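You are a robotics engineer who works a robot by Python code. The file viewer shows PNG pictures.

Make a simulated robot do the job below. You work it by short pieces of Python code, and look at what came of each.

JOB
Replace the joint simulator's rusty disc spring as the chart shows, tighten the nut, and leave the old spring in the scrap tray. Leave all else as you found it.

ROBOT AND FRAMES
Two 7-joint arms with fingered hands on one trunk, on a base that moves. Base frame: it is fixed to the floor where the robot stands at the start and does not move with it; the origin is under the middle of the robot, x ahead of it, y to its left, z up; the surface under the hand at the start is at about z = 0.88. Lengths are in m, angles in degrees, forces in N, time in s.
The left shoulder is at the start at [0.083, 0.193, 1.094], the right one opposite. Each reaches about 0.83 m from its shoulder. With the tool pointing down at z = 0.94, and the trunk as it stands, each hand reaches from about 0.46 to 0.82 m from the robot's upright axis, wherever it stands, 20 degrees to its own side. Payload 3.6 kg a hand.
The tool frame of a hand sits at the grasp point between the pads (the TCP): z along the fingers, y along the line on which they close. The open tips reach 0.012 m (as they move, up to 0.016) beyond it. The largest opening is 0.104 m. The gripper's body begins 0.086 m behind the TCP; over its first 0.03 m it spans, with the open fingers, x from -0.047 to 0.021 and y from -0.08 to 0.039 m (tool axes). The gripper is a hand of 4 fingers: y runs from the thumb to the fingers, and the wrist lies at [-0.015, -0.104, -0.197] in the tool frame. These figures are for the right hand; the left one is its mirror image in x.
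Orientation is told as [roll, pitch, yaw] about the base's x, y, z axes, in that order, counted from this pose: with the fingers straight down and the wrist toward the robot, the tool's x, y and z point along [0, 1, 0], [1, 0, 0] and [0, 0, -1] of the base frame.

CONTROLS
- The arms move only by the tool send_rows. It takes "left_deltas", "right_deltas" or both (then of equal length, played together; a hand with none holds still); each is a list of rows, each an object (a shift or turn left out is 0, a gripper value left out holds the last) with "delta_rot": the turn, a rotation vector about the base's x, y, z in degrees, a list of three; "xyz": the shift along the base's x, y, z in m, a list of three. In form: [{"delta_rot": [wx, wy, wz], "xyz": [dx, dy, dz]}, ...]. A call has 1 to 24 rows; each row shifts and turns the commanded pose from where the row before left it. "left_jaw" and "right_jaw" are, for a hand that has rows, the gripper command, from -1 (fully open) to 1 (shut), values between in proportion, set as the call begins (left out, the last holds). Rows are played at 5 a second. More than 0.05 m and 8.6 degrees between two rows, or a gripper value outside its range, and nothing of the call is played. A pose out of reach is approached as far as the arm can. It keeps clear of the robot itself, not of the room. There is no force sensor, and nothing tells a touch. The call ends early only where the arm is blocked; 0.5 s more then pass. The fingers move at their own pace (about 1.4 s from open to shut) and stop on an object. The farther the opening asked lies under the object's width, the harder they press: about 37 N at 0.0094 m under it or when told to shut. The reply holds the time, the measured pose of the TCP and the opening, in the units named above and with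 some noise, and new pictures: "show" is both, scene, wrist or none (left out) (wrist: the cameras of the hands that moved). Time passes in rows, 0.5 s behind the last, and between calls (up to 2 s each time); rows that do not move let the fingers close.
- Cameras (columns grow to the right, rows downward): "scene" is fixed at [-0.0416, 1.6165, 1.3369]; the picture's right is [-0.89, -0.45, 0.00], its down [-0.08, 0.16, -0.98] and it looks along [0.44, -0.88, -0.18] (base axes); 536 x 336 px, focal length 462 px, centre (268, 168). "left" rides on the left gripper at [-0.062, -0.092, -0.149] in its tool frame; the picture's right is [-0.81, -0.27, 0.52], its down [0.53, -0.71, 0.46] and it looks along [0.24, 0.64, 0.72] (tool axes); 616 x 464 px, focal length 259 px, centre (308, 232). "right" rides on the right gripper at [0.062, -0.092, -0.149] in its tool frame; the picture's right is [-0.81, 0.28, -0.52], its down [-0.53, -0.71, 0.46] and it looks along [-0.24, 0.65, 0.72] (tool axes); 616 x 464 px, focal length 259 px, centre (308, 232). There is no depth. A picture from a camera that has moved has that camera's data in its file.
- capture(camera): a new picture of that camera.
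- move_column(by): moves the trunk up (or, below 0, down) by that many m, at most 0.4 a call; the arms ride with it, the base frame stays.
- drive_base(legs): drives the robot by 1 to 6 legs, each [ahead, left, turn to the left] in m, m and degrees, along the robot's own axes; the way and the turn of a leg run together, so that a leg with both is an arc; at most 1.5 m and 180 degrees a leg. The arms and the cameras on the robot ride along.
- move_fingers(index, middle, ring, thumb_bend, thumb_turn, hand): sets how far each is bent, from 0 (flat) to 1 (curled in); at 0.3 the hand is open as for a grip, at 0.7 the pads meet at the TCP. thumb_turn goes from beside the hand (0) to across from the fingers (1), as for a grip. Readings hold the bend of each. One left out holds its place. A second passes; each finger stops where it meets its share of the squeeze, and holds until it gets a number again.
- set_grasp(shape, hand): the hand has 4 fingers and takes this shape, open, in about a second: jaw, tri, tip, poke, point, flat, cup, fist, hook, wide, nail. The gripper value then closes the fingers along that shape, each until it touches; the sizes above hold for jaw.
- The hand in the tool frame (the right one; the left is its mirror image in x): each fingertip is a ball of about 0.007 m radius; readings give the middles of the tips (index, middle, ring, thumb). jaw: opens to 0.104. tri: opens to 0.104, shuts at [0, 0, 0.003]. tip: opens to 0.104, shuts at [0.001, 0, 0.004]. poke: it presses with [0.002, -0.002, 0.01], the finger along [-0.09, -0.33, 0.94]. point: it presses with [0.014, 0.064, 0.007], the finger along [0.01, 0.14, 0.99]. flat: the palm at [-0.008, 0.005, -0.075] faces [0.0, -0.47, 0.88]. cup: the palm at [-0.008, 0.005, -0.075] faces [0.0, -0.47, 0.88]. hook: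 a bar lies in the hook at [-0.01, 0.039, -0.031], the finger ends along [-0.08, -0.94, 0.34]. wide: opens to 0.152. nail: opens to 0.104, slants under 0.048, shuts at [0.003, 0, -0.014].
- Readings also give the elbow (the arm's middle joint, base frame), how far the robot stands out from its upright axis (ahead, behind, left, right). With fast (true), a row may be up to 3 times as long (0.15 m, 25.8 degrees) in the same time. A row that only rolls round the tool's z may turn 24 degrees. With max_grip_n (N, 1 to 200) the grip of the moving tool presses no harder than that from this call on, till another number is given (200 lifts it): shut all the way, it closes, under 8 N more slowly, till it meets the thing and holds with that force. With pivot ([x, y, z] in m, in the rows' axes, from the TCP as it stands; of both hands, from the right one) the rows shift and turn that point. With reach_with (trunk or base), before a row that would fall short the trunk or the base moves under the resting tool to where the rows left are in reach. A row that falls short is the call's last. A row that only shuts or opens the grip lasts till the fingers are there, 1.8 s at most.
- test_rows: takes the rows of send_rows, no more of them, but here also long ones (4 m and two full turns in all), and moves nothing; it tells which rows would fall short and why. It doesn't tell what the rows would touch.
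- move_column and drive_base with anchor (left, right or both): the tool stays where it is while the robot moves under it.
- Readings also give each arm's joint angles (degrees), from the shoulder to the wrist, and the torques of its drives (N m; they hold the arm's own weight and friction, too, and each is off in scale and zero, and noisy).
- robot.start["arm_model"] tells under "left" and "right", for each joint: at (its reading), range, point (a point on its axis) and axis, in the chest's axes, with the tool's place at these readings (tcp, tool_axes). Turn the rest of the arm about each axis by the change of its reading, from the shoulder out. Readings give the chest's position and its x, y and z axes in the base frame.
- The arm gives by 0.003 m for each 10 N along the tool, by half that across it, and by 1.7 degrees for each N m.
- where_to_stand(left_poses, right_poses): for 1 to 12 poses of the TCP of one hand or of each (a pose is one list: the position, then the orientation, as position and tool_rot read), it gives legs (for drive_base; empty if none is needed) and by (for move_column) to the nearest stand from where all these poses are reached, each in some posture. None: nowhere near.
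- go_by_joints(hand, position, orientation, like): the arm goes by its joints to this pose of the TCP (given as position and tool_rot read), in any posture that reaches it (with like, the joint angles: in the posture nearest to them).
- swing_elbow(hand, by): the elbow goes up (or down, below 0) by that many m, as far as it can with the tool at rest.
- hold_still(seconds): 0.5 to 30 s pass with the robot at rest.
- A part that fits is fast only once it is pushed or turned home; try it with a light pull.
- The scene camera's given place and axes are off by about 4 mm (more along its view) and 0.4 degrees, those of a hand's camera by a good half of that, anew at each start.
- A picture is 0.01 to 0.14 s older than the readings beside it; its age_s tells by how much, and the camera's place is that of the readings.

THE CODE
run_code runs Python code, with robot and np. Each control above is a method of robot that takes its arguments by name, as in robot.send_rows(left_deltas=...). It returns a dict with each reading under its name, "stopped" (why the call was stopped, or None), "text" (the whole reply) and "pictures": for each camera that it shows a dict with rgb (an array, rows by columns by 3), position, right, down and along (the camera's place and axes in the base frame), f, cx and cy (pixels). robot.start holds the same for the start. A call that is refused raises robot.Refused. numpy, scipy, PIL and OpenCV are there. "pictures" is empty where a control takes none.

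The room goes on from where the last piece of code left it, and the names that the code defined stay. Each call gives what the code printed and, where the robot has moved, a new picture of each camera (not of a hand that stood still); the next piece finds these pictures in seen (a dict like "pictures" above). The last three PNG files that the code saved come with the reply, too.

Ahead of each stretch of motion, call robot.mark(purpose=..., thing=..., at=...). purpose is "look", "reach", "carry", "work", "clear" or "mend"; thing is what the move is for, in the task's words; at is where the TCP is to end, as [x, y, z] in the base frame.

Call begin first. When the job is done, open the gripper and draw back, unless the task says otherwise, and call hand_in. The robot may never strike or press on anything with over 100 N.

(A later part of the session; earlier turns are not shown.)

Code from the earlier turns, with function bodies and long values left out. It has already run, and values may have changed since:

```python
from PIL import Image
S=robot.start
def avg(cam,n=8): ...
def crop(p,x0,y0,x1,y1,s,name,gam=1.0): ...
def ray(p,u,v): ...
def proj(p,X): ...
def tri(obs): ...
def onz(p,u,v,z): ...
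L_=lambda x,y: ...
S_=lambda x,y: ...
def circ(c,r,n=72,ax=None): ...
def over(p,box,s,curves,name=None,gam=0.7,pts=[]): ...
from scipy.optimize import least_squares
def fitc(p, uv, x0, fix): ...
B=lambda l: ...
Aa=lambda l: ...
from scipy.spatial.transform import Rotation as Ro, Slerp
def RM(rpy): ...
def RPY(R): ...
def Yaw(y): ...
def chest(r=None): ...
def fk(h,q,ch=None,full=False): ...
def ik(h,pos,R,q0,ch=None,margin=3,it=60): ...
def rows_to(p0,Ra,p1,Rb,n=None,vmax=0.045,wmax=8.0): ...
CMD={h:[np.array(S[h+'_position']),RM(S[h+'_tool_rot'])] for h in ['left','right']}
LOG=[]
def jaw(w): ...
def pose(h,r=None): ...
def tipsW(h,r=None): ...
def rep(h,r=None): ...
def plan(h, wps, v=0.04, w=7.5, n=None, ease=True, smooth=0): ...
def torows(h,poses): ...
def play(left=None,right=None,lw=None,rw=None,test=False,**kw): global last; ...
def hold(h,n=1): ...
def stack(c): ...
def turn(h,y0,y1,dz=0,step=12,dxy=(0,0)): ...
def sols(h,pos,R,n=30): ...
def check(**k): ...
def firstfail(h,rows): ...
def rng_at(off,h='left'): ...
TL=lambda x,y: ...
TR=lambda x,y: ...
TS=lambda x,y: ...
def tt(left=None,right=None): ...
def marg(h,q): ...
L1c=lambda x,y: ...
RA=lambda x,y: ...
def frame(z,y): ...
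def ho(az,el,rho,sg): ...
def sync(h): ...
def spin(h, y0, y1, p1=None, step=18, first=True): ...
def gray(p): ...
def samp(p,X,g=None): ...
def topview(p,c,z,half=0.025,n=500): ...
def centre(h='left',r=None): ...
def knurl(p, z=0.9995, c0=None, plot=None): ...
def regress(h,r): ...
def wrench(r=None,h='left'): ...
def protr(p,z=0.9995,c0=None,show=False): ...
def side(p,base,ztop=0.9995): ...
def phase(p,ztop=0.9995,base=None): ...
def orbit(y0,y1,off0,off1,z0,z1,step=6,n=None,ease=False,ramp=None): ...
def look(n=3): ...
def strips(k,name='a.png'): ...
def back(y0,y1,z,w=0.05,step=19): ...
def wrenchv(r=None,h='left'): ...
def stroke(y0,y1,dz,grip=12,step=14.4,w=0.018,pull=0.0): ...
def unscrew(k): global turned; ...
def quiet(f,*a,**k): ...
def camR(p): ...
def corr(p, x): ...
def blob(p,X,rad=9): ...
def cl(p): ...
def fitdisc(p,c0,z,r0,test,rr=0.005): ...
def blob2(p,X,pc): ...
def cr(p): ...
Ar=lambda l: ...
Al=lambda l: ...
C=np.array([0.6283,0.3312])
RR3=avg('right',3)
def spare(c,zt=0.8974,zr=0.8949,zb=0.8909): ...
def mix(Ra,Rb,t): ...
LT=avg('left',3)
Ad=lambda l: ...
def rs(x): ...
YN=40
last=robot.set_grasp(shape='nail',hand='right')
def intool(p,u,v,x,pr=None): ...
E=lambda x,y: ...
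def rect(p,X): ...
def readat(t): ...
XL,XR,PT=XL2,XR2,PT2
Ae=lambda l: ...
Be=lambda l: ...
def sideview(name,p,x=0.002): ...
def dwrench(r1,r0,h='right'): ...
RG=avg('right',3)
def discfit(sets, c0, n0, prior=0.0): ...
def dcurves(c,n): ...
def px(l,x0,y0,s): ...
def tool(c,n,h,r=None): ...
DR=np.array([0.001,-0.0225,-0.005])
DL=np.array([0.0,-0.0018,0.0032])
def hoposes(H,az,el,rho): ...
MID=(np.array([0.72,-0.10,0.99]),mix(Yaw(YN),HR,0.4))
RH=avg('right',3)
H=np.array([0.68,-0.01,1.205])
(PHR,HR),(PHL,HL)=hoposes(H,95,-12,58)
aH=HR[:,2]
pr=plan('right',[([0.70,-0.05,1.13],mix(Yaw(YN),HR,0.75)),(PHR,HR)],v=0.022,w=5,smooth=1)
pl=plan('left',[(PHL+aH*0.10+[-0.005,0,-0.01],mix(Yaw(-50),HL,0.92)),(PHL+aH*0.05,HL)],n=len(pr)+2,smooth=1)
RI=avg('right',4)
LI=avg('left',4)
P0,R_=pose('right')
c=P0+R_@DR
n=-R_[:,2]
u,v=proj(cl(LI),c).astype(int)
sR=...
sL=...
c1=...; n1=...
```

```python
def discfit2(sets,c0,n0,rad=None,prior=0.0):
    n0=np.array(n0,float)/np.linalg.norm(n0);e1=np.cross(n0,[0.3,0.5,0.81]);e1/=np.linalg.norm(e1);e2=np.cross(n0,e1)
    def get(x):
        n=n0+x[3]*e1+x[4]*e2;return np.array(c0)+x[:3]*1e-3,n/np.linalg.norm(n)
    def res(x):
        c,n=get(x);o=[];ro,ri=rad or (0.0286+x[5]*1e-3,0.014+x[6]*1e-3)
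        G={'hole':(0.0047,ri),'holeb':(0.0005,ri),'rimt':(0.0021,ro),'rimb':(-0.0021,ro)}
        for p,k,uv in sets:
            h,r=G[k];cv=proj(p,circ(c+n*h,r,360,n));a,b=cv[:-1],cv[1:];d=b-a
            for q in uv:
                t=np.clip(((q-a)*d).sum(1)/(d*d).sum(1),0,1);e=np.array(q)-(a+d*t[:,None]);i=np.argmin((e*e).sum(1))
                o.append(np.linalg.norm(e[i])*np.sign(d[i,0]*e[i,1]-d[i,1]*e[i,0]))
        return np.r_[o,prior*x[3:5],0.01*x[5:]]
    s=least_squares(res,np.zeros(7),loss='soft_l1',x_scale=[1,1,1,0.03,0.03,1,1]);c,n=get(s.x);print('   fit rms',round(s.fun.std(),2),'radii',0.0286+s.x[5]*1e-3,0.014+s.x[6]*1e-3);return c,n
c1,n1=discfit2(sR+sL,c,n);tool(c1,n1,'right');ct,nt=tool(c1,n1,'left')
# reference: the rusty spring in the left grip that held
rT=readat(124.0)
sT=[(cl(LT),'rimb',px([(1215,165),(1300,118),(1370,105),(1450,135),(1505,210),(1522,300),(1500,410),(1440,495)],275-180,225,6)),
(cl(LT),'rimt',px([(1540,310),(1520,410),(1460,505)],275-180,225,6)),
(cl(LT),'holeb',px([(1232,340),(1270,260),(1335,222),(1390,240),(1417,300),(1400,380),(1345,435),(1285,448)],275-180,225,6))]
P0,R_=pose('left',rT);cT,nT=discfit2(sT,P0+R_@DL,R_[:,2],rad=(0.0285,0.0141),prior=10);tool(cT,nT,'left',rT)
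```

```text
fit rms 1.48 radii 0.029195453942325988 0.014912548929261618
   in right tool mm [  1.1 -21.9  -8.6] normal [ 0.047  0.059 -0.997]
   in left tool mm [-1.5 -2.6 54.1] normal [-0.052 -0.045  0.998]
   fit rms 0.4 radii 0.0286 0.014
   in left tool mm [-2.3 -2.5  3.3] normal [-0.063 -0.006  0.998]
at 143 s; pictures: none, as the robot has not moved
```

```python
RAD=(0.0285,0.0141)
cR,nR=discfit2(sR,c,n,rad=RAD,prior=10);tool(cR,nR,'right');a1,_=tool(cR,nR,'left')
cL,nL=discfit2(sL,c,n,rad=RAD,prior=10);tool(cL,nL,'right');a2,_=tool(cL,nL,'left')
est=(a1+a2)/2;DL=np.array([-0.0005,-0.002,0.0032])
d=est-DL;print('move in left tool',d)
tg=CMD['left'][0]+HL@(d-[0,0,0.012])
pl=plan('left',[(tg,HL)],n=4);check(left=pl)
robot.mark(purpose='reach',thing='new disc spring',at=(tg+HL[:,2]*0.012).tolist())
play(left=pl,lw=0.074,show='both')
RJ=avg('right',4);LJ=avg('left',4);rep('right')
over(cr(RJ),(195,230,365,390),7,[],'a.png',0.6,pts=tipsW('left'))
over(cl(LJ),(255,205,395,365),8,[],'b.png',0.6,pts=tipsW('left'))
```

```text
fit rms 0.58 radii 0.0286 0.014
   in right tool mm [  0.7 -22.5  -5.8] normal [-0.008  0.013 -1.   ]
   in left tool mm [-0.9 -2.3 51.3] normal [-0.006  0.01   1.   ]
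   fit rms 0.53 radii 0.0286 0.014
   in right tool mm [  2.2 -19.8  -6.1] normal [ 0.025  0.037 -0.999]
   in left tool mm [-3.7 -3.8 51.7] normal [-0.03  -0.023  0.999]
move in left tool [-0.0018 -0.001   0.0483]
left t 143.7 pos [0.6804 0.0065 1.2003] rot [-104.3, 30.7, -2.7] err mm [ 0.3 -0.4 -2.3] deg [-0.2 -0.5 -0.2] w 0.0754 stop None
   tips [[-8.9, 44.3, 4.3], [8.1, 43.7, 4.4], [24.6, -7.0, -55.1], [-0.1, -44.1, 3.3]] bend [0.41, 0.42, 0.95, 0.41, 0.99]
   q [-17.3, 109.6, 63.5, 115.9, 146.8, -16.6, 81.9] tau [10.74, 5.64, 6.72, -2.05, 0.0, 0.85, 0.02]
right t 143.7 pos [0.6901 0.     1.2221] rot [68.3, -56.0, 23.0] err mm [-1.9  0.2 -0. ] deg [ 0.1  0.1 -0.3] w 0.0087 stop None
   tips [[3.1, 11.0, -13.1], [-9.2, -2.0, -57.8], [-25.2, -4.0, -66.8], [1.9, -13.2, -14.6]] bend [0.74, 1.0, 1.0, 0.5, 1.0]
   q [100.6, 22.3, -43.0, 94.9, 115.5, -24.2, -5.1] tau [16.62, -0.1, 7.33, 3.27, 0.35, 0.78, 0.01]
at 144 s; pictures: scene, left, a.png, b.png
```

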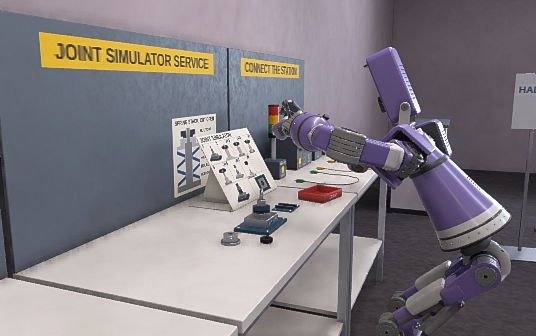

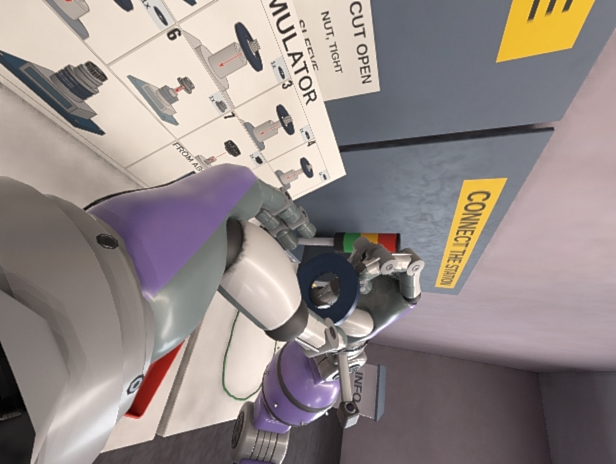

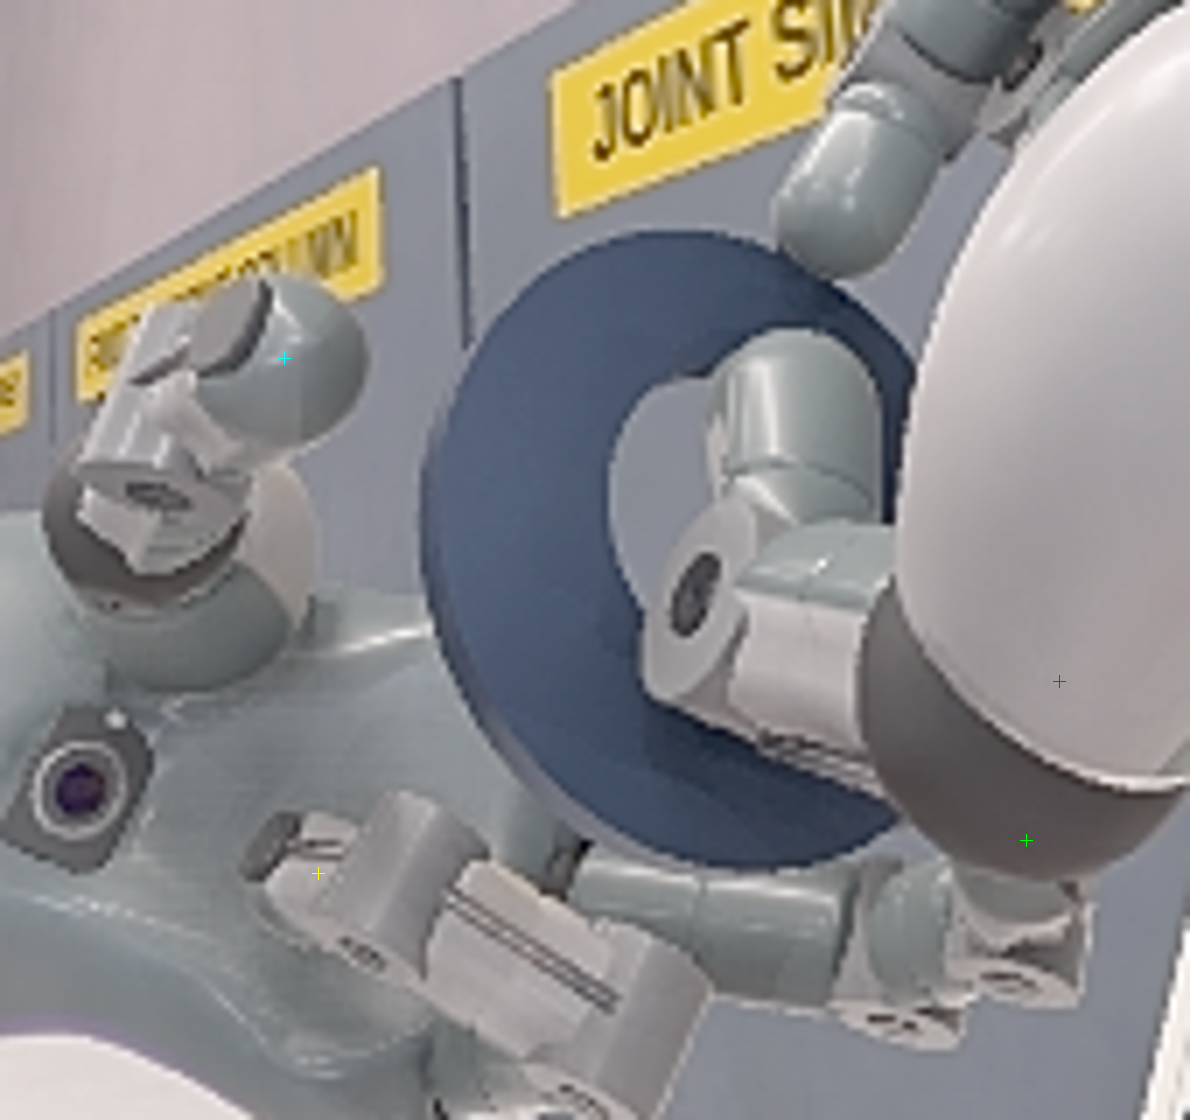

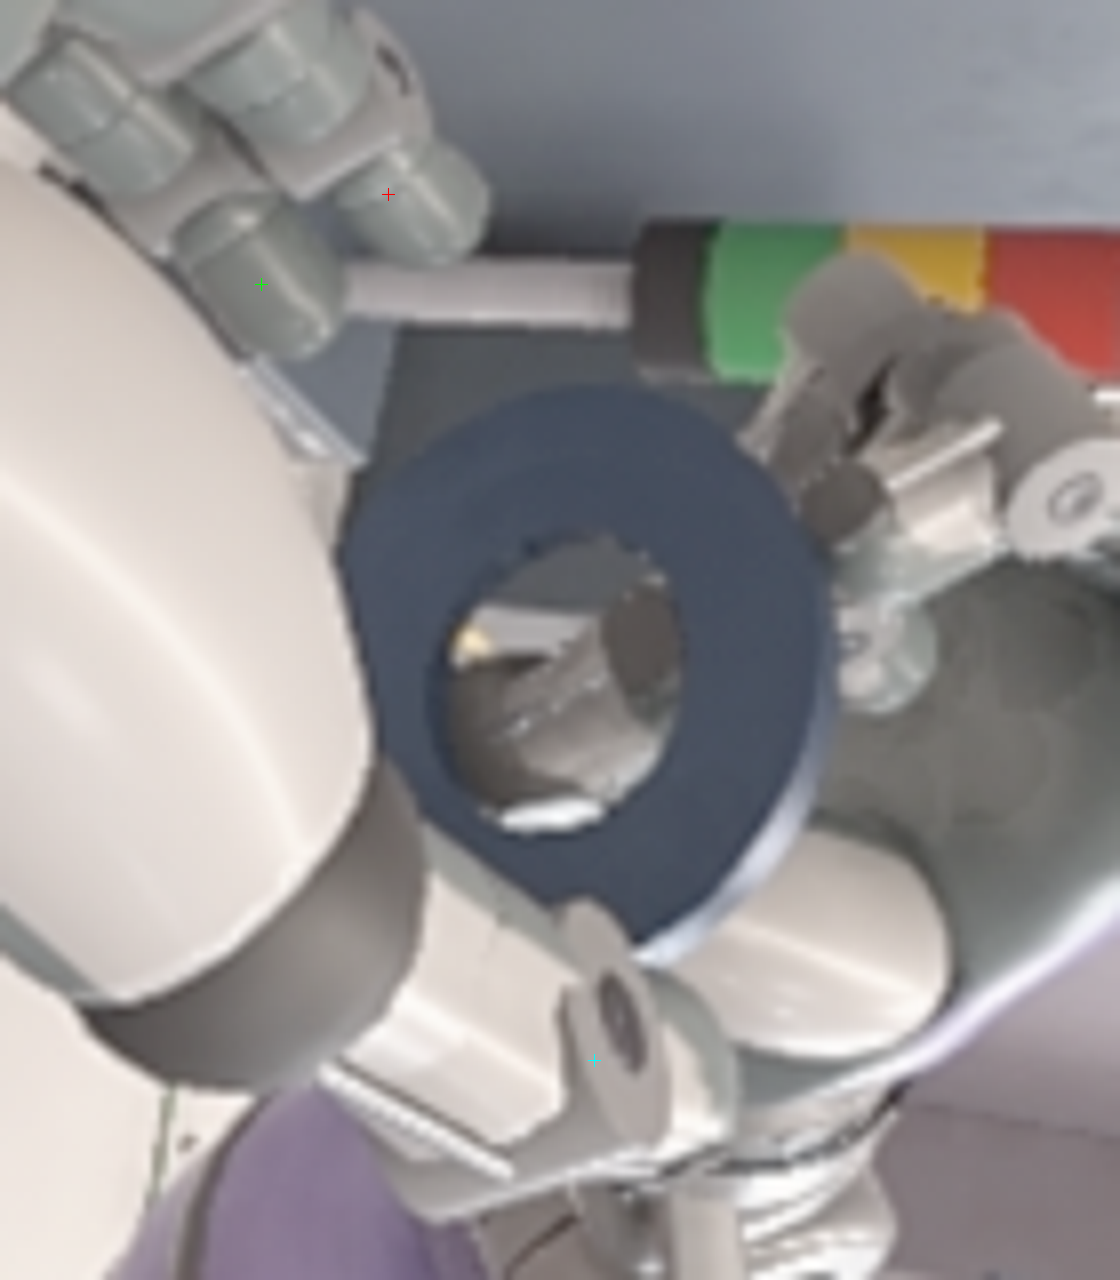

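```python
CT={}
for h in ('left','right'):
    Ts=[];Rs=[]
    for r in [S]+LOG:
        if h in r['pictures']:
            p=r['pictures'][h];P0,R_=pose(h,r);Ts.append(R_.T@(p['position']-P0));Rs.append(R_.T@camR(p))
    CT[h]=(np.mean(Ts,0),Ro.from_matrix(Rs).mean().as_matrix());print(h,CT[h][0],np.std(Ts,0)*1000,len(Ts))
def tpose(p,h):
    R_=camR(p)@CT[h][1].T;R_=Ro.from_matrix(R_).as_matrix();return p['position']-R_@CT[h][0],R_
for nm,p,h,t in [('LI',LI,'left',142.7),('RI',RI,'right',142.7),('LJ',LJ,'left',143.7),('RJ',RJ,'right',143.7),('RR3',RR3,'right',116.6),('LT',LT,'left',124.0)]:
    P0,R_=tpose(p,h);a,b=pose(h,readat(t));print(nm,np.round((P0-a)*1000,1),np.round(Ro.from_matrix(R_@b.T).as_rotvec(degrees=True),2))
for i in range(4):
    r=robot.capture(camera='left');print(tpose(r['pictures']['left'],'left')[0],r.get('clock'),list(r.keys())[:6])
```

```text
left [-0.0613 -0.0924 -0.1501] [0.8489 1.1179 0.8098] 20
right [ 0.0617 -0.0923 -0.1491] [0.997 1.104 0.844] 8
LI [0.6 0.3 0.9] [ 0.03 -0.05 -0.07]
RI [ 1.3  0.5 -0.5] [-0.    0.12 -0.02]
LJ [ 0.6 -1.6  1.8] [-0.12  0.03  0.01]
RJ [ 1.2  0.4 -0.4] [-0.01  0.12 -0.02]
RR3 [-0.5 -0.8 -0.6] [-0.08  0.09  0.01]
LT [-1.4  0.6  0.5] [ 0.01 -0.01 -0.  ]
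[0.681  0.0049 1.2021] None ['stopped', 'text', 'taken', 'pictures']
[0.681  0.0049 1.2021] None ['stopped', 'text', 'taken', 'pictures']
[0.681  0.0049 1.2021] None ['stopped', 'text', 'taken', 'pictures']
[0.681  0.0049 1.2021] None ['stopped', 'text', 'taken', 'pictures']
at 144 s; pictures: none, as the robot has not moved
```

```python
def inhand(p,h):
    q=dict(p);q['position']=CT[h][0].copy();q['right'],q['down'],q['along']=CT[h][1].T
    return corr(q,XL if h=='left' else XR)
def resets(ss,p): return [(p,k,uv) for _,k,uv in ss]
def fitin(ss,p,h,c0,n0,prior=10):
    c,n=discfit2(resets(ss,inhand(p,h)),np.array(c0),n0,rad=RAD,prior=prior);print('   ',h,'tool mm',np.round(c*1000,1),np.round(n,3));return c,n
print('rusty ref');cT,nT=fitin(sT,LT,'left',DL,[0,0,1])
print('LI');fitin(sL,LI,'left',[0,0,0.05],[0,0,1])
print('RI');cRI,nRI=fitin(sR,RI,'right',DR,[0,0,-1])
sJ=[(0,'rimb',px([(345,540),(400,455),(500,397),(600,380),(700,405),(770,470),(812,580),(812,690),(780,790),(720,885),(660,937)],255,205,8)),
(0,'rimt',px([(836,650),(825,760),(775,870),(690,945)],255,205,8)),
(0,'holeb',px([(425,700),(455,610),(520,548),(590,533),(655,570),(682,650),(665,740),(610,808),(540,833)],255,205,8))]
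print('LJ');cJ,nJ=fitin(sJ,LJ,'left',[0,0,0.015],[0,0,1])
over(inhand(LJ,'left'),(255,205,395,365),8,dcurves(cJ,nJ),'a.png',0.6,pts=np.array(last['left_fingertips']))
P0,R_=pose('right');cw=P0+R_@cRI;tool(cw,R_@nRI,'left')
```

```text
rusty ref
   fit rms 0.39 radii 0.0286 0.014
    left tool mm [-1.1 -1.6  3.8] [-0.062 -0.006  0.998]
LI
   fit rms 0.53 radii 0.0286 0.014
    left tool mm [-2.6 -3.8 51.7] [-0.033 -0.023  0.999]
RI
   fit rms 0.58 radii 0.0286 0.014
    right tool mm [  1.9 -22.8  -6.3] [-0.007  0.013 -1.   ]
LJ
   fit rms 0.44 radii 0.0286 0.014
    left tool mm [-1.5 -6.5 13. ] [-0.063 -0.029  0.998]
   in left tool mm [ 1.2 -4.7 17.9] normal [-0.008  0.011  1.   ]
at 144 s; pictures: a.png
```

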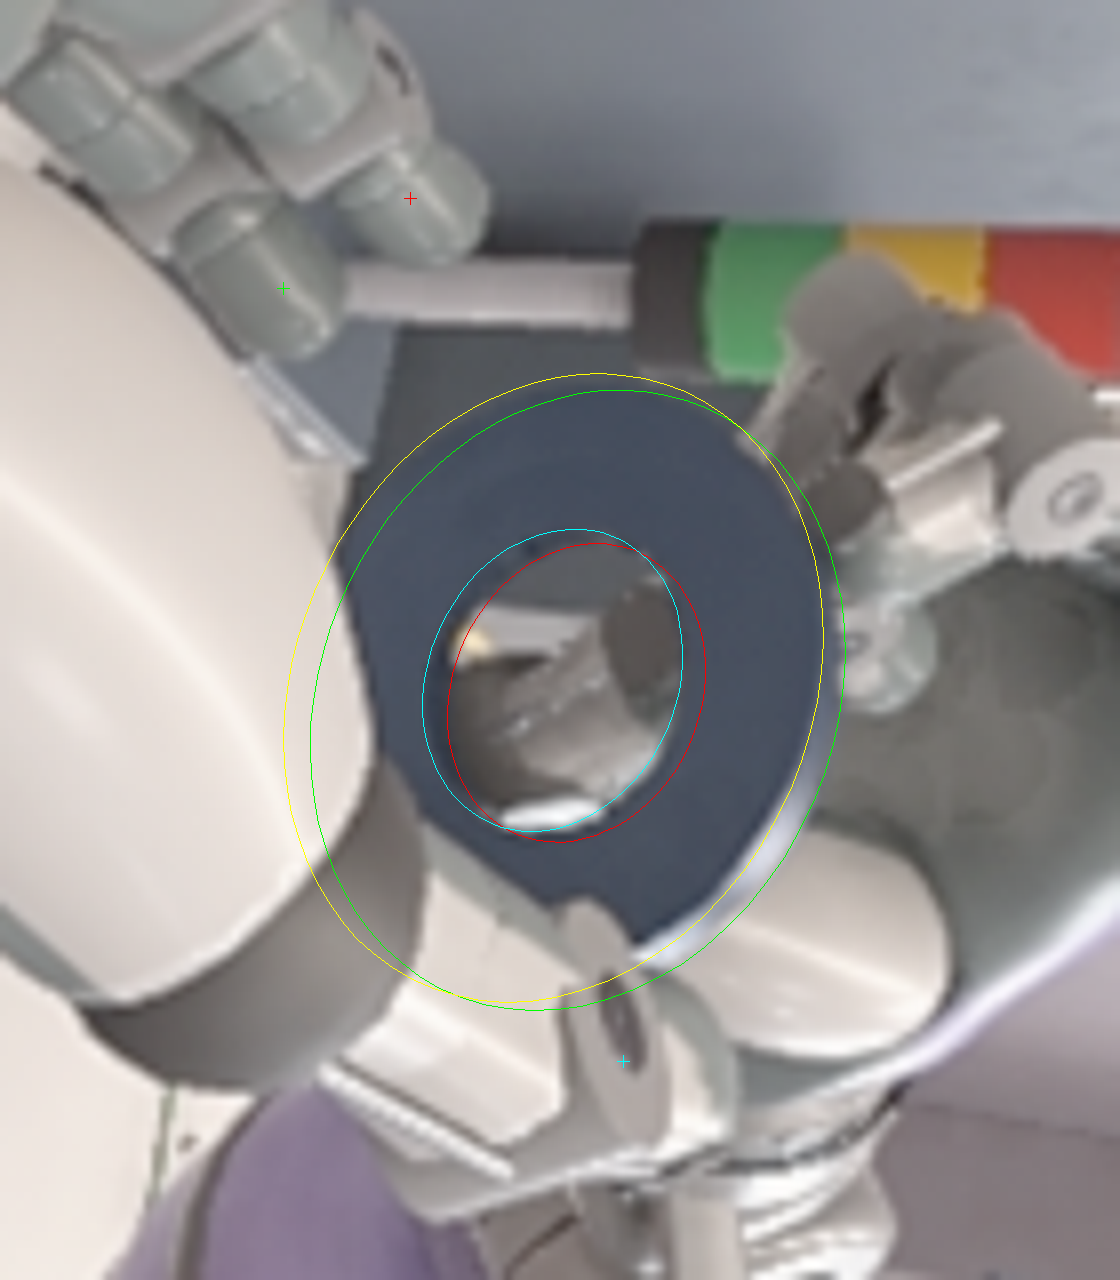

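```python
def edge_res(p,k,uv,c,n):
    ro,ri=RAD;G={'hole':(0.0047,ri),'holeb':(0.0005,ri),'rimt':(0.0021,ro),'rimb':(-0.0021,ro)}
    h,r=G[k];cv=proj(p,circ(c+n*h,r,240,n));a,b=cv[:-1],cv[1:];d=b-a;o=[]
    for q in uv:
        t=np.clip(((q-a)*d).sum(1)/(d*d).sum(1),0,1);e=np.array(q)-(a+d*t[:,None]);i=np.argmin((e*e).sum(1))
        o.append(np.linalg.norm(e[i])*np.sign(d[i,0]*e[i,1]-d[i,1]*e[i,0]))
    return o
def joint(pR,ssR,pL,ssL,thumb_uv,c0):
    a,A_=pose('right');b,B_=pose('left');a2,_=tpose(pR,'right');b2,_=tpose(pL,'left');a=(a+a2)/2;b=(b+b2)/2
    Rrl=B_.T@A_;t0=B_.T@(a-b);qR=inhand(pR,'right');qL=inhand(pL,'left');th=np.array(last['left_fingertips'][3])
    def res(x):
        c=c0+x[:3]*1e-3;n=np.r_[x[3:5],1];n/=np.linalg.norm(n);t=t0+x[5:8]*1e-3
        cr_=Rrl.T@(c-t);nr=Rrl.T@n;o=[]
        for _,k,uv in ssR:o+=edge_res(qR,k,uv,cr_,nr)
        for _,k,uv in ssL:o+=edge_res(qL,k,uv,c,n)
        o=np.array(o)/0.9
        return np.r_[o,(proj(qR,Rrl.T@(th-t))-thumb_uv)/1.2,x[5:8]/1.3,x[3:5]/0.06]
    s=least_squares(res,np.zeros(8),x_scale=[1,1,1,.03,.03,1,1,1]);c=c0+s.x[:3]*1e-3;cov=np.linalg.inv(s.jac.T@s.jac)
    print('disc in left tool',np.round(c*1000,1),'+-',np.round(np.sqrt(np.diag(cov))[:3],1),'tilt',np.round(s.x[3:5],3),'hand offs',np.round(s.x[5:8],1),'rms',round(s.fun.std(),2),'in right',np.round(Rrl.T@(c-t0-s.x[5:8]*1e-3)*1000,1));return c
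cJ=joint(RJ,sR,LJ,sJ,np.array([195+283/7,230+362/7]),np.array([0,-0.004,0.015]))
DL=np.array([-0.0007,-0.0017,0.0031])
tg=CMD['left'][0]+HL@(cJ-DL)
pl=plan('left',[(tg,HL)],n=3);check(left=pl)
play(left=pl,lw=0.068)
RK=avg('right',4);LK=avg('left',4)
over(inhand(RK,'right'),(195,230,365,390),7,[],'a.png',0.6)
over(inhand(LK,'left'),(255,205,395,365),8,dcurves(DL,np.array([0,0,1.])),'b.png',0.6,pts=np.array(last['left_fingertips']))
```

```text
disc in left tool [-0.1 -4.1 17.3] +- [0.3 0.4 0.8] tilt [-0.022  0.01 ] hand offs [-2.   0.   0.3] rms 0.68 in right [  2.1 -23.   -6.5]
left t 144.7 pos [ 0.6783 -0.0079  1.2051] rot [-104.4, 30.7, -2.7] err mm [-0.7 -0.8 -1.1] deg [-0.3 -0.5 -0.1] w 0.0674 stop None
   tips [[-9.2, 40.5, 4.3], [9.4, 39.2, 4.6], [24.6, -7.0, -55.1], [-0.1, -40.1, 3.1]] bend [0.44, 0.44, 0.95, 0.44, 0.99]
   q [-14.7, 111.6, 61.1, 117.0, 145.3, -14.2, 85.1] tau [10.52, 5.74, 6.98, -1.94, 0.04, 0.77, -0.08]
at 145 s; pictures: scene, left, a.png, b.png
```

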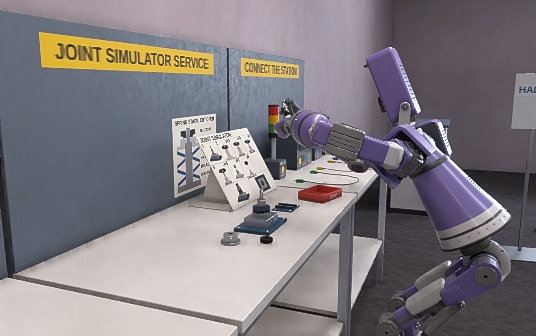

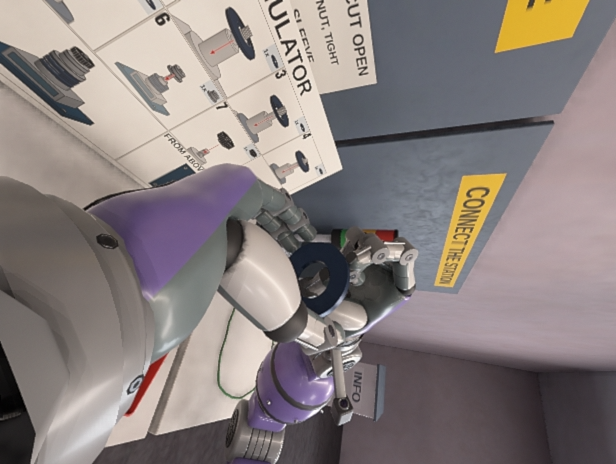

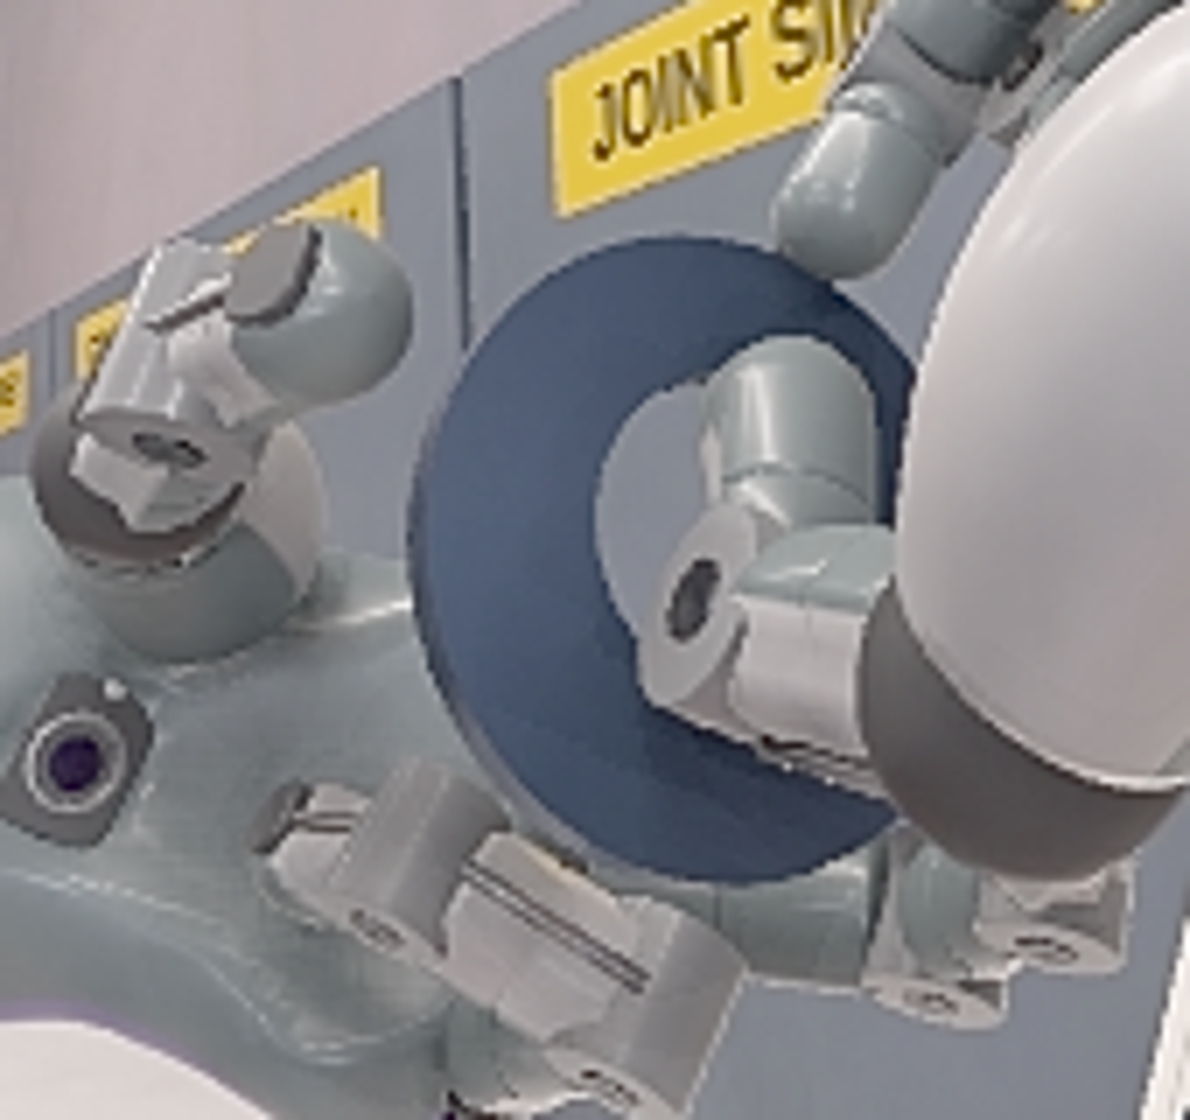

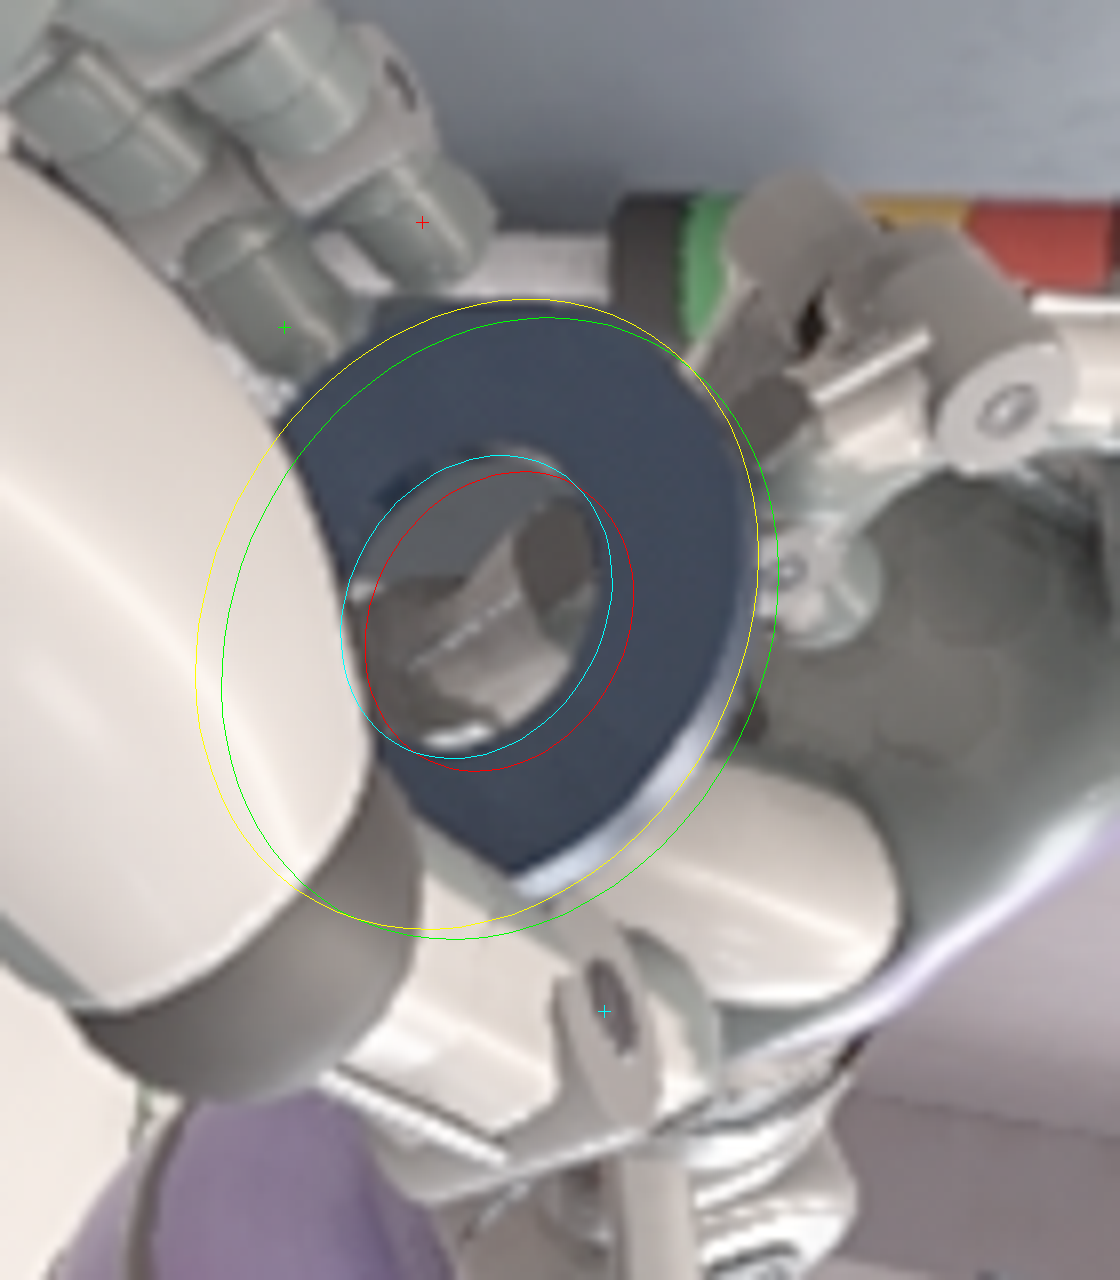

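```python
sRK=[(0,'hole',px([(596,505),(612,448),(660,398),(603,570),(635,635)],195,230,7)),
(0,'rimt',px([(470,345),(560,262),(660,235),(750,246),(890,335)],195,230,7)),
(0,'rimb',px([(408,545),(432,680),(505,790),(610,863),(730,886),(840,858)],195,230,7))]
sK=[(0,'rimb',px([(290,410),(350,345),(620,318),(690,380),(735,470),(740,590),(700,710),(620,815),(530,872)],255,205,8)),
(0,'rimt',px([(762,590),(735,710),(670,820),(570,890)],255,205,8)),
(0,'holeb',px([(400,490),(470,445),(540,455),(585,510),(595,590),(565,672),(505,730),(440,750)],255,205,8))]
rep('right')
cK=joint(RK,sRK,LK,sK,np.array([195+322/7,230+314/7]),np.array([0,-0.002,0.003]))
fitin(sK,LK,'left',[0,0,0.003],[0,0,1]);fitin(sRK,RK,'right',DR,[0,0,-1]);
```

```text
right t 144.7 pos [0.6901 0.     1.222 ] rot [68.3, -56.0, 23.0] err mm [-1.9  0.2 -0.1] deg [ 0.1  0.1 -0.3] w 0.0086 stop None
   tips [[3.1, 11.0, -13.1], [-9.2, -2.0, -57.8], [-25.2, -4.0, -66.8], [1.9, -13.2, -14.6]] bend [0.74, 1.0, 1.0, 0.5, 1.0]
   q [100.6, 22.3, -43.0, 94.9, 115.5, -24.2, -5.1] tau [16.86, -0.44, 7.26, 3.24, 0.37, 0.78, 0.07]
disc in left tool [0.1 0.1 3.6] +- [0.3 0.4 0.7] tilt [0.029 0.007] hand offs [-2.8  0.4  0.6] rms 0.7 in right [  2.3 -24.   -6.7]
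   fit rms 0.49 radii 0.0286 0.014
    left tool mm [-1.2 -2.1 -0.2] [ 0.005 -0.019  1.   ]
   fit rms 0.41 radii 0.0286 0.014
    right tool mm [  2.1 -24.   -6.7] [ 0.027 -0.021 -0.999]
at 145 s; pictures: none, as the robot has not moved
```

```python
tg=CMD['left'][0]+HL@np.array([0.0005,0.0012,0.0008])
play(left=[(tg,HL)]*2,lw=0.042,max_grip_n=11);centre();rep('right')
RL=avg('right',4);LL=avg('left',4)
ref_=dcurves(cT,np.array([0,0,1.]))
a=over(inhand(LL,'left'),(270,215,370,345),8,ref_,None,0.6);b=over(inhand(LT,'left'),(270,215,370,345),8,ref_,None,0.6)
Image.fromarray(np.hstack([np.array(a),np.array(b)])).save('b.png')
over(inhand(RL,'right'),(195,230,365,390),7,[],'a.png',0.6)
```

```text
left t 145.6 pos [ 0.6802 -0.0085  1.2053] rot [-104.4, 30.7, -2.7] err mm [ 0.4 -0.5 -0. ] deg [-0.3 -0.5 -0.1] w 0.0517 stop None
   tips [[-8.8, 32.6, 3.8], [9.0, 33.6, 3.4], [24.9, -7.0, -58.0], [-1.2, -32.3, 3.0]] bend [0.5, 0.5, 0.97, 0.5, 1.0]
   q [-15.0, 111.8, 61.4, 116.8, 145.5, -14.2, 84.9] tau [10.29, 5.54, 6.33, -2.11, -0.09, 0.93, 0.0]
   grip centre tool mm [1.9 1.  3.4] R 33.4 world [ 0.6803 -0.0123  1.204 ]
right t 145.6 pos [0.6905 0.     1.2217] rot [68.2, -56.0, 23.0] err mm [-1.5  0.2 -0.4] deg [ 0.   0.1 -0.4] w 0.0086 stop None
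   tips [[3.1, 11.0, -13.1], [-9.2, -2.0, -57.8], [-25.2, -4.0, -66.8], [1.9, -13.2, -14.6]] bend [0.74, 1.0, 1.0, 0.5, 1.0]
   q [100.6, 22.3, -42.9, 94.8, 115.5, -24.3, -5.2] tau [16.87, -1.2, 7.71, 3.61, 0.58, 0.71, 0.06]
at 146 s; pictures: scene, left, b.png, a.png
```

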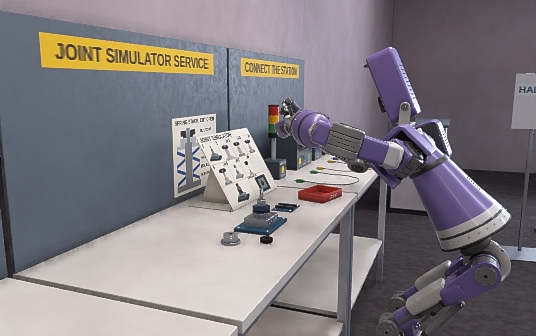

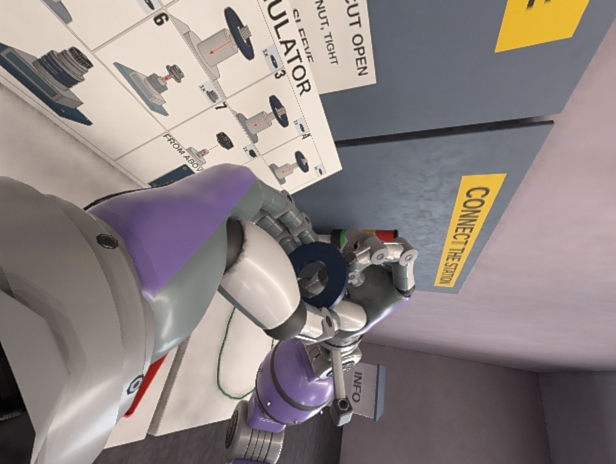

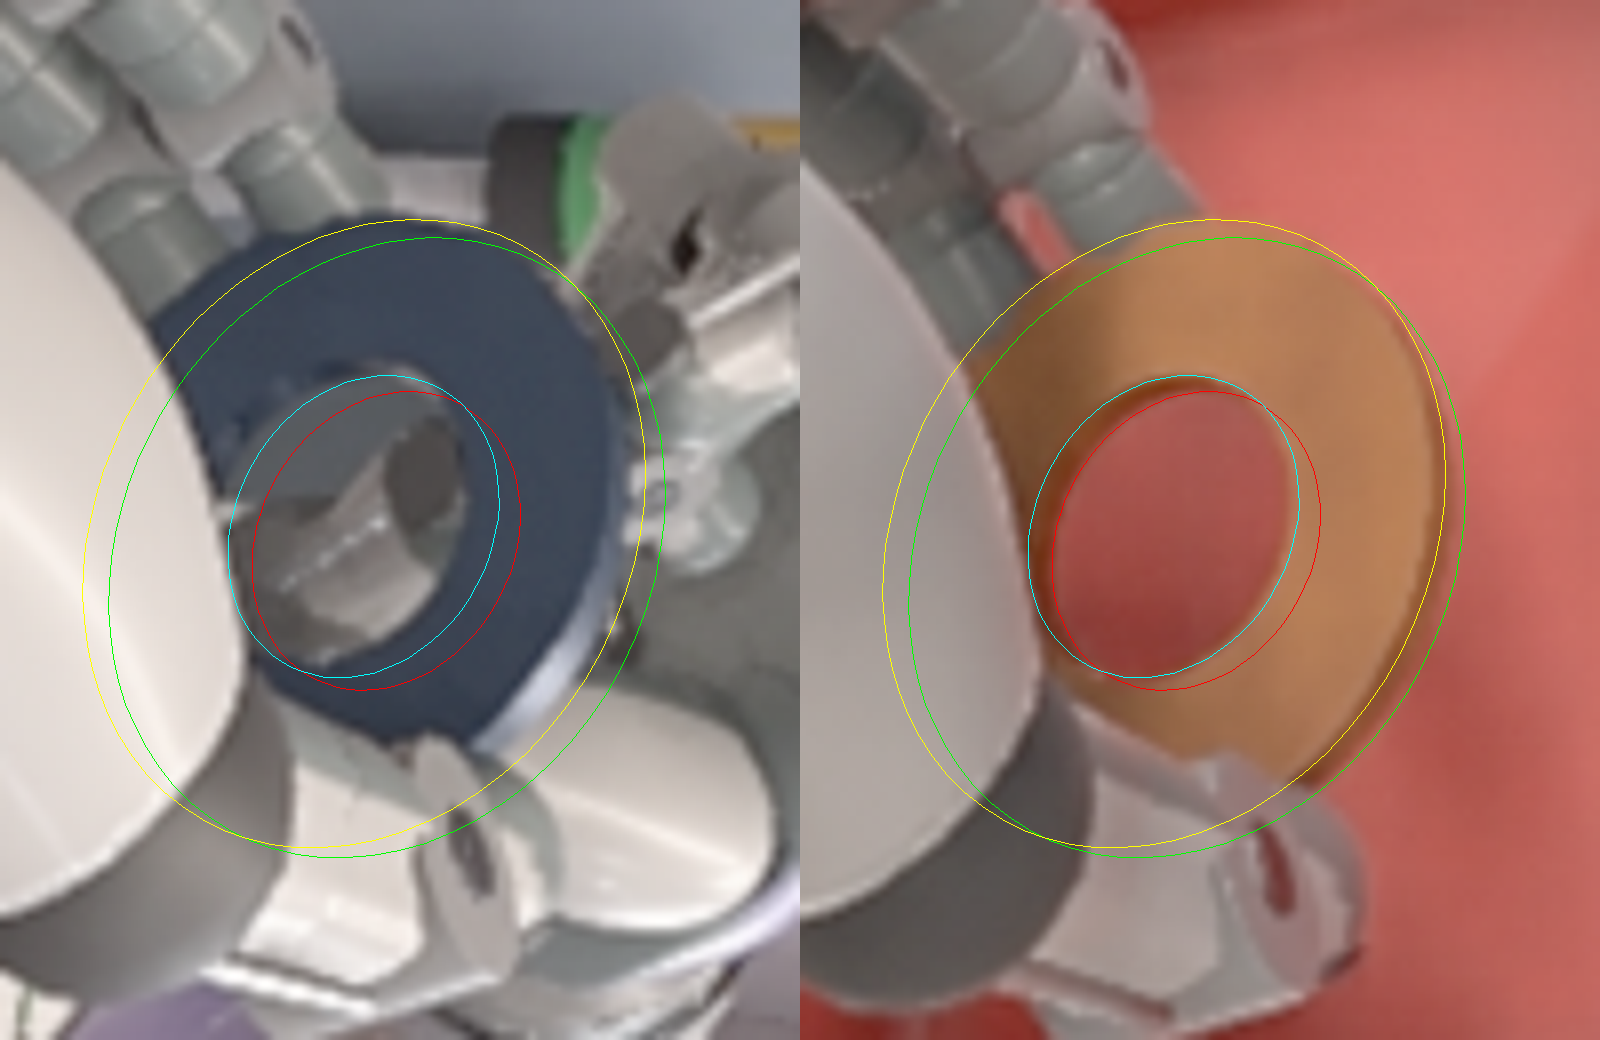

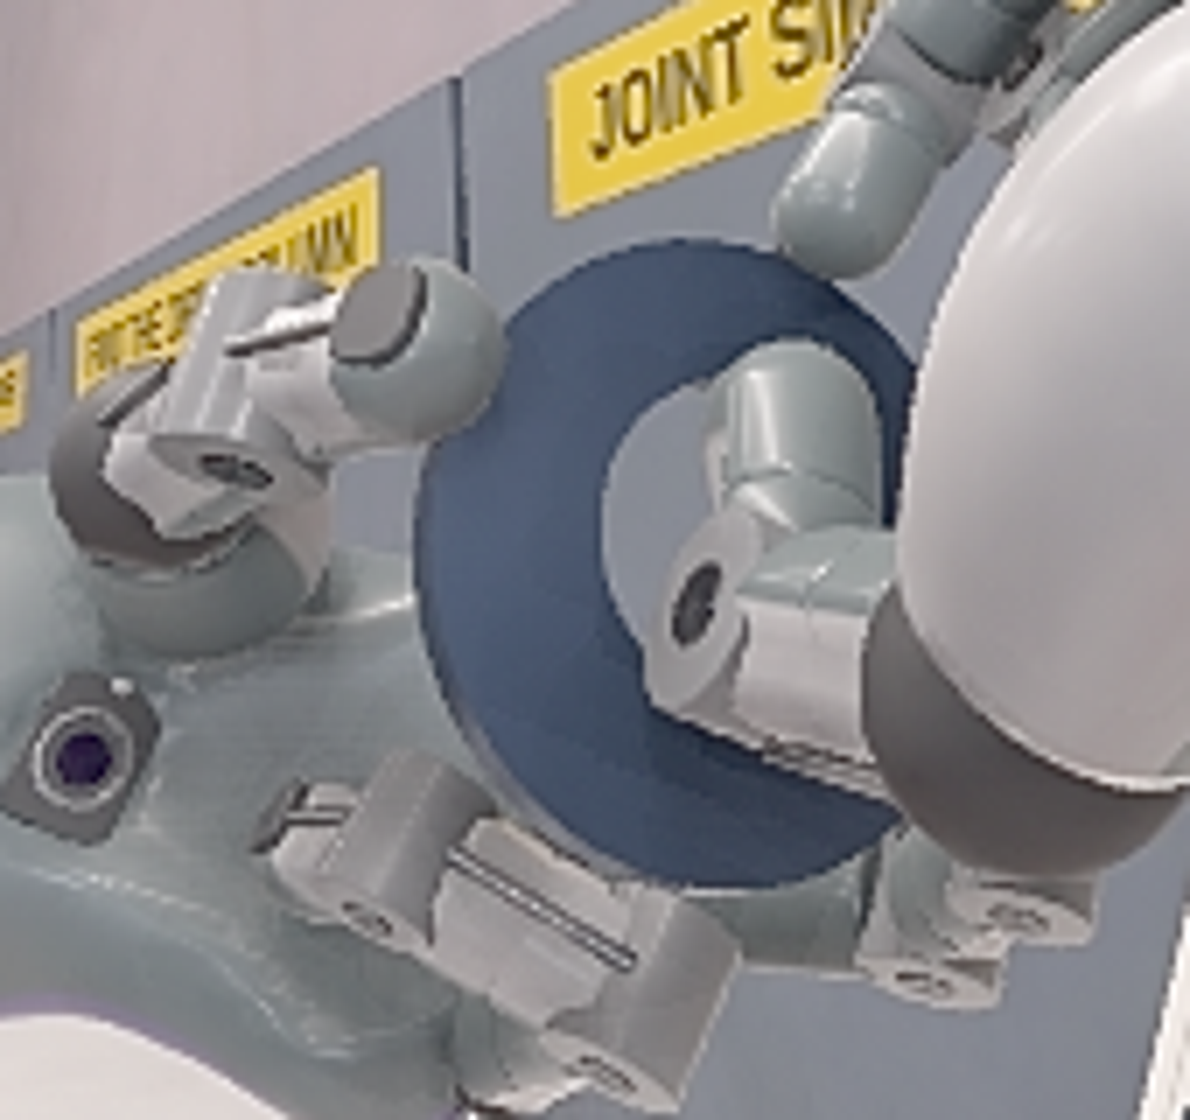

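```python
robot.mark(purpose='clear',thing='new disc spring',at=(CMD['right'][0]-aH*0.04).tolist())
p0=CMD['right'][0].copy()
pr=[(p0,HR)]*3+[(p0-aH*d,HR) for d in (0.004,0.014,0.03,0.04)];check(right=pr)
play(right=pr,rw=0.018);rep('left');centre()
RM_=avg('right',3);LM=avg('left',4)
a=over(inhand(LM,'left'),(270,215,370,345),8,ref_,None,0.6);b=over(inhand(LL,'left'),(270,215,370,345),8,ref_,None,0.6)
Image.fromarray(np.hstack([np.array(a),np.array(b)])).save('b.png')
over(inhand(RM_,'right'),(175,240,345,400),7,[],'a.png',0.6)
```

```text
right t 148.0 pos [ 0.6954 -0.0401  1.2293] rot [68.1, -56.0, 23.5] err mm [ 0.  -1.  -1.1] deg [-0.   0.   0.1] w 0.0184 stop None
   tips [[2.4, 16.8, -12.8], [-8.3, -3.8, -46.7], [-25.6, -6.9, -54.5], [2.3, -17.4, -14.3]] bend [0.72, 0.93, 0.95, 0.5, 1.0]
   q [100.2, 25.8, -38.8, 94.5, 120.6, -29.3, -7.6] tau [16.03, 0.41, 6.96, 2.89, 0.44, 0.56, -0.04]
left t 148.0 pos [ 0.6802 -0.0083  1.2051] rot [-104.3, 30.7, -2.6] err mm [ 0.4 -0.3 -0.2] deg [-0.2 -0.5 -0.1] w 0.041 stop None
   tips [[-9.3, 27.9, 3.7], [9.1, 29.0, 4.0], [24.5, -7.2, -55.2], [0.3, -28.4, 3.1]] bend [0.54, 0.54, 0.95, 0.54, 1.0]
   q [-14.5, 111.8, 61.2, 116.7, 145.4, -14.3, 85.2] tau [9.98, 6.24, 6.97, -1.98, 0.08, 0.92, -0.05]
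   grip centre tool mm [1.6 0.8 3.6] R 29.2 world [ 0.6804 -0.0122  1.2042]
at 148 s; pictures: scene, right, left, b.png, a.png
```

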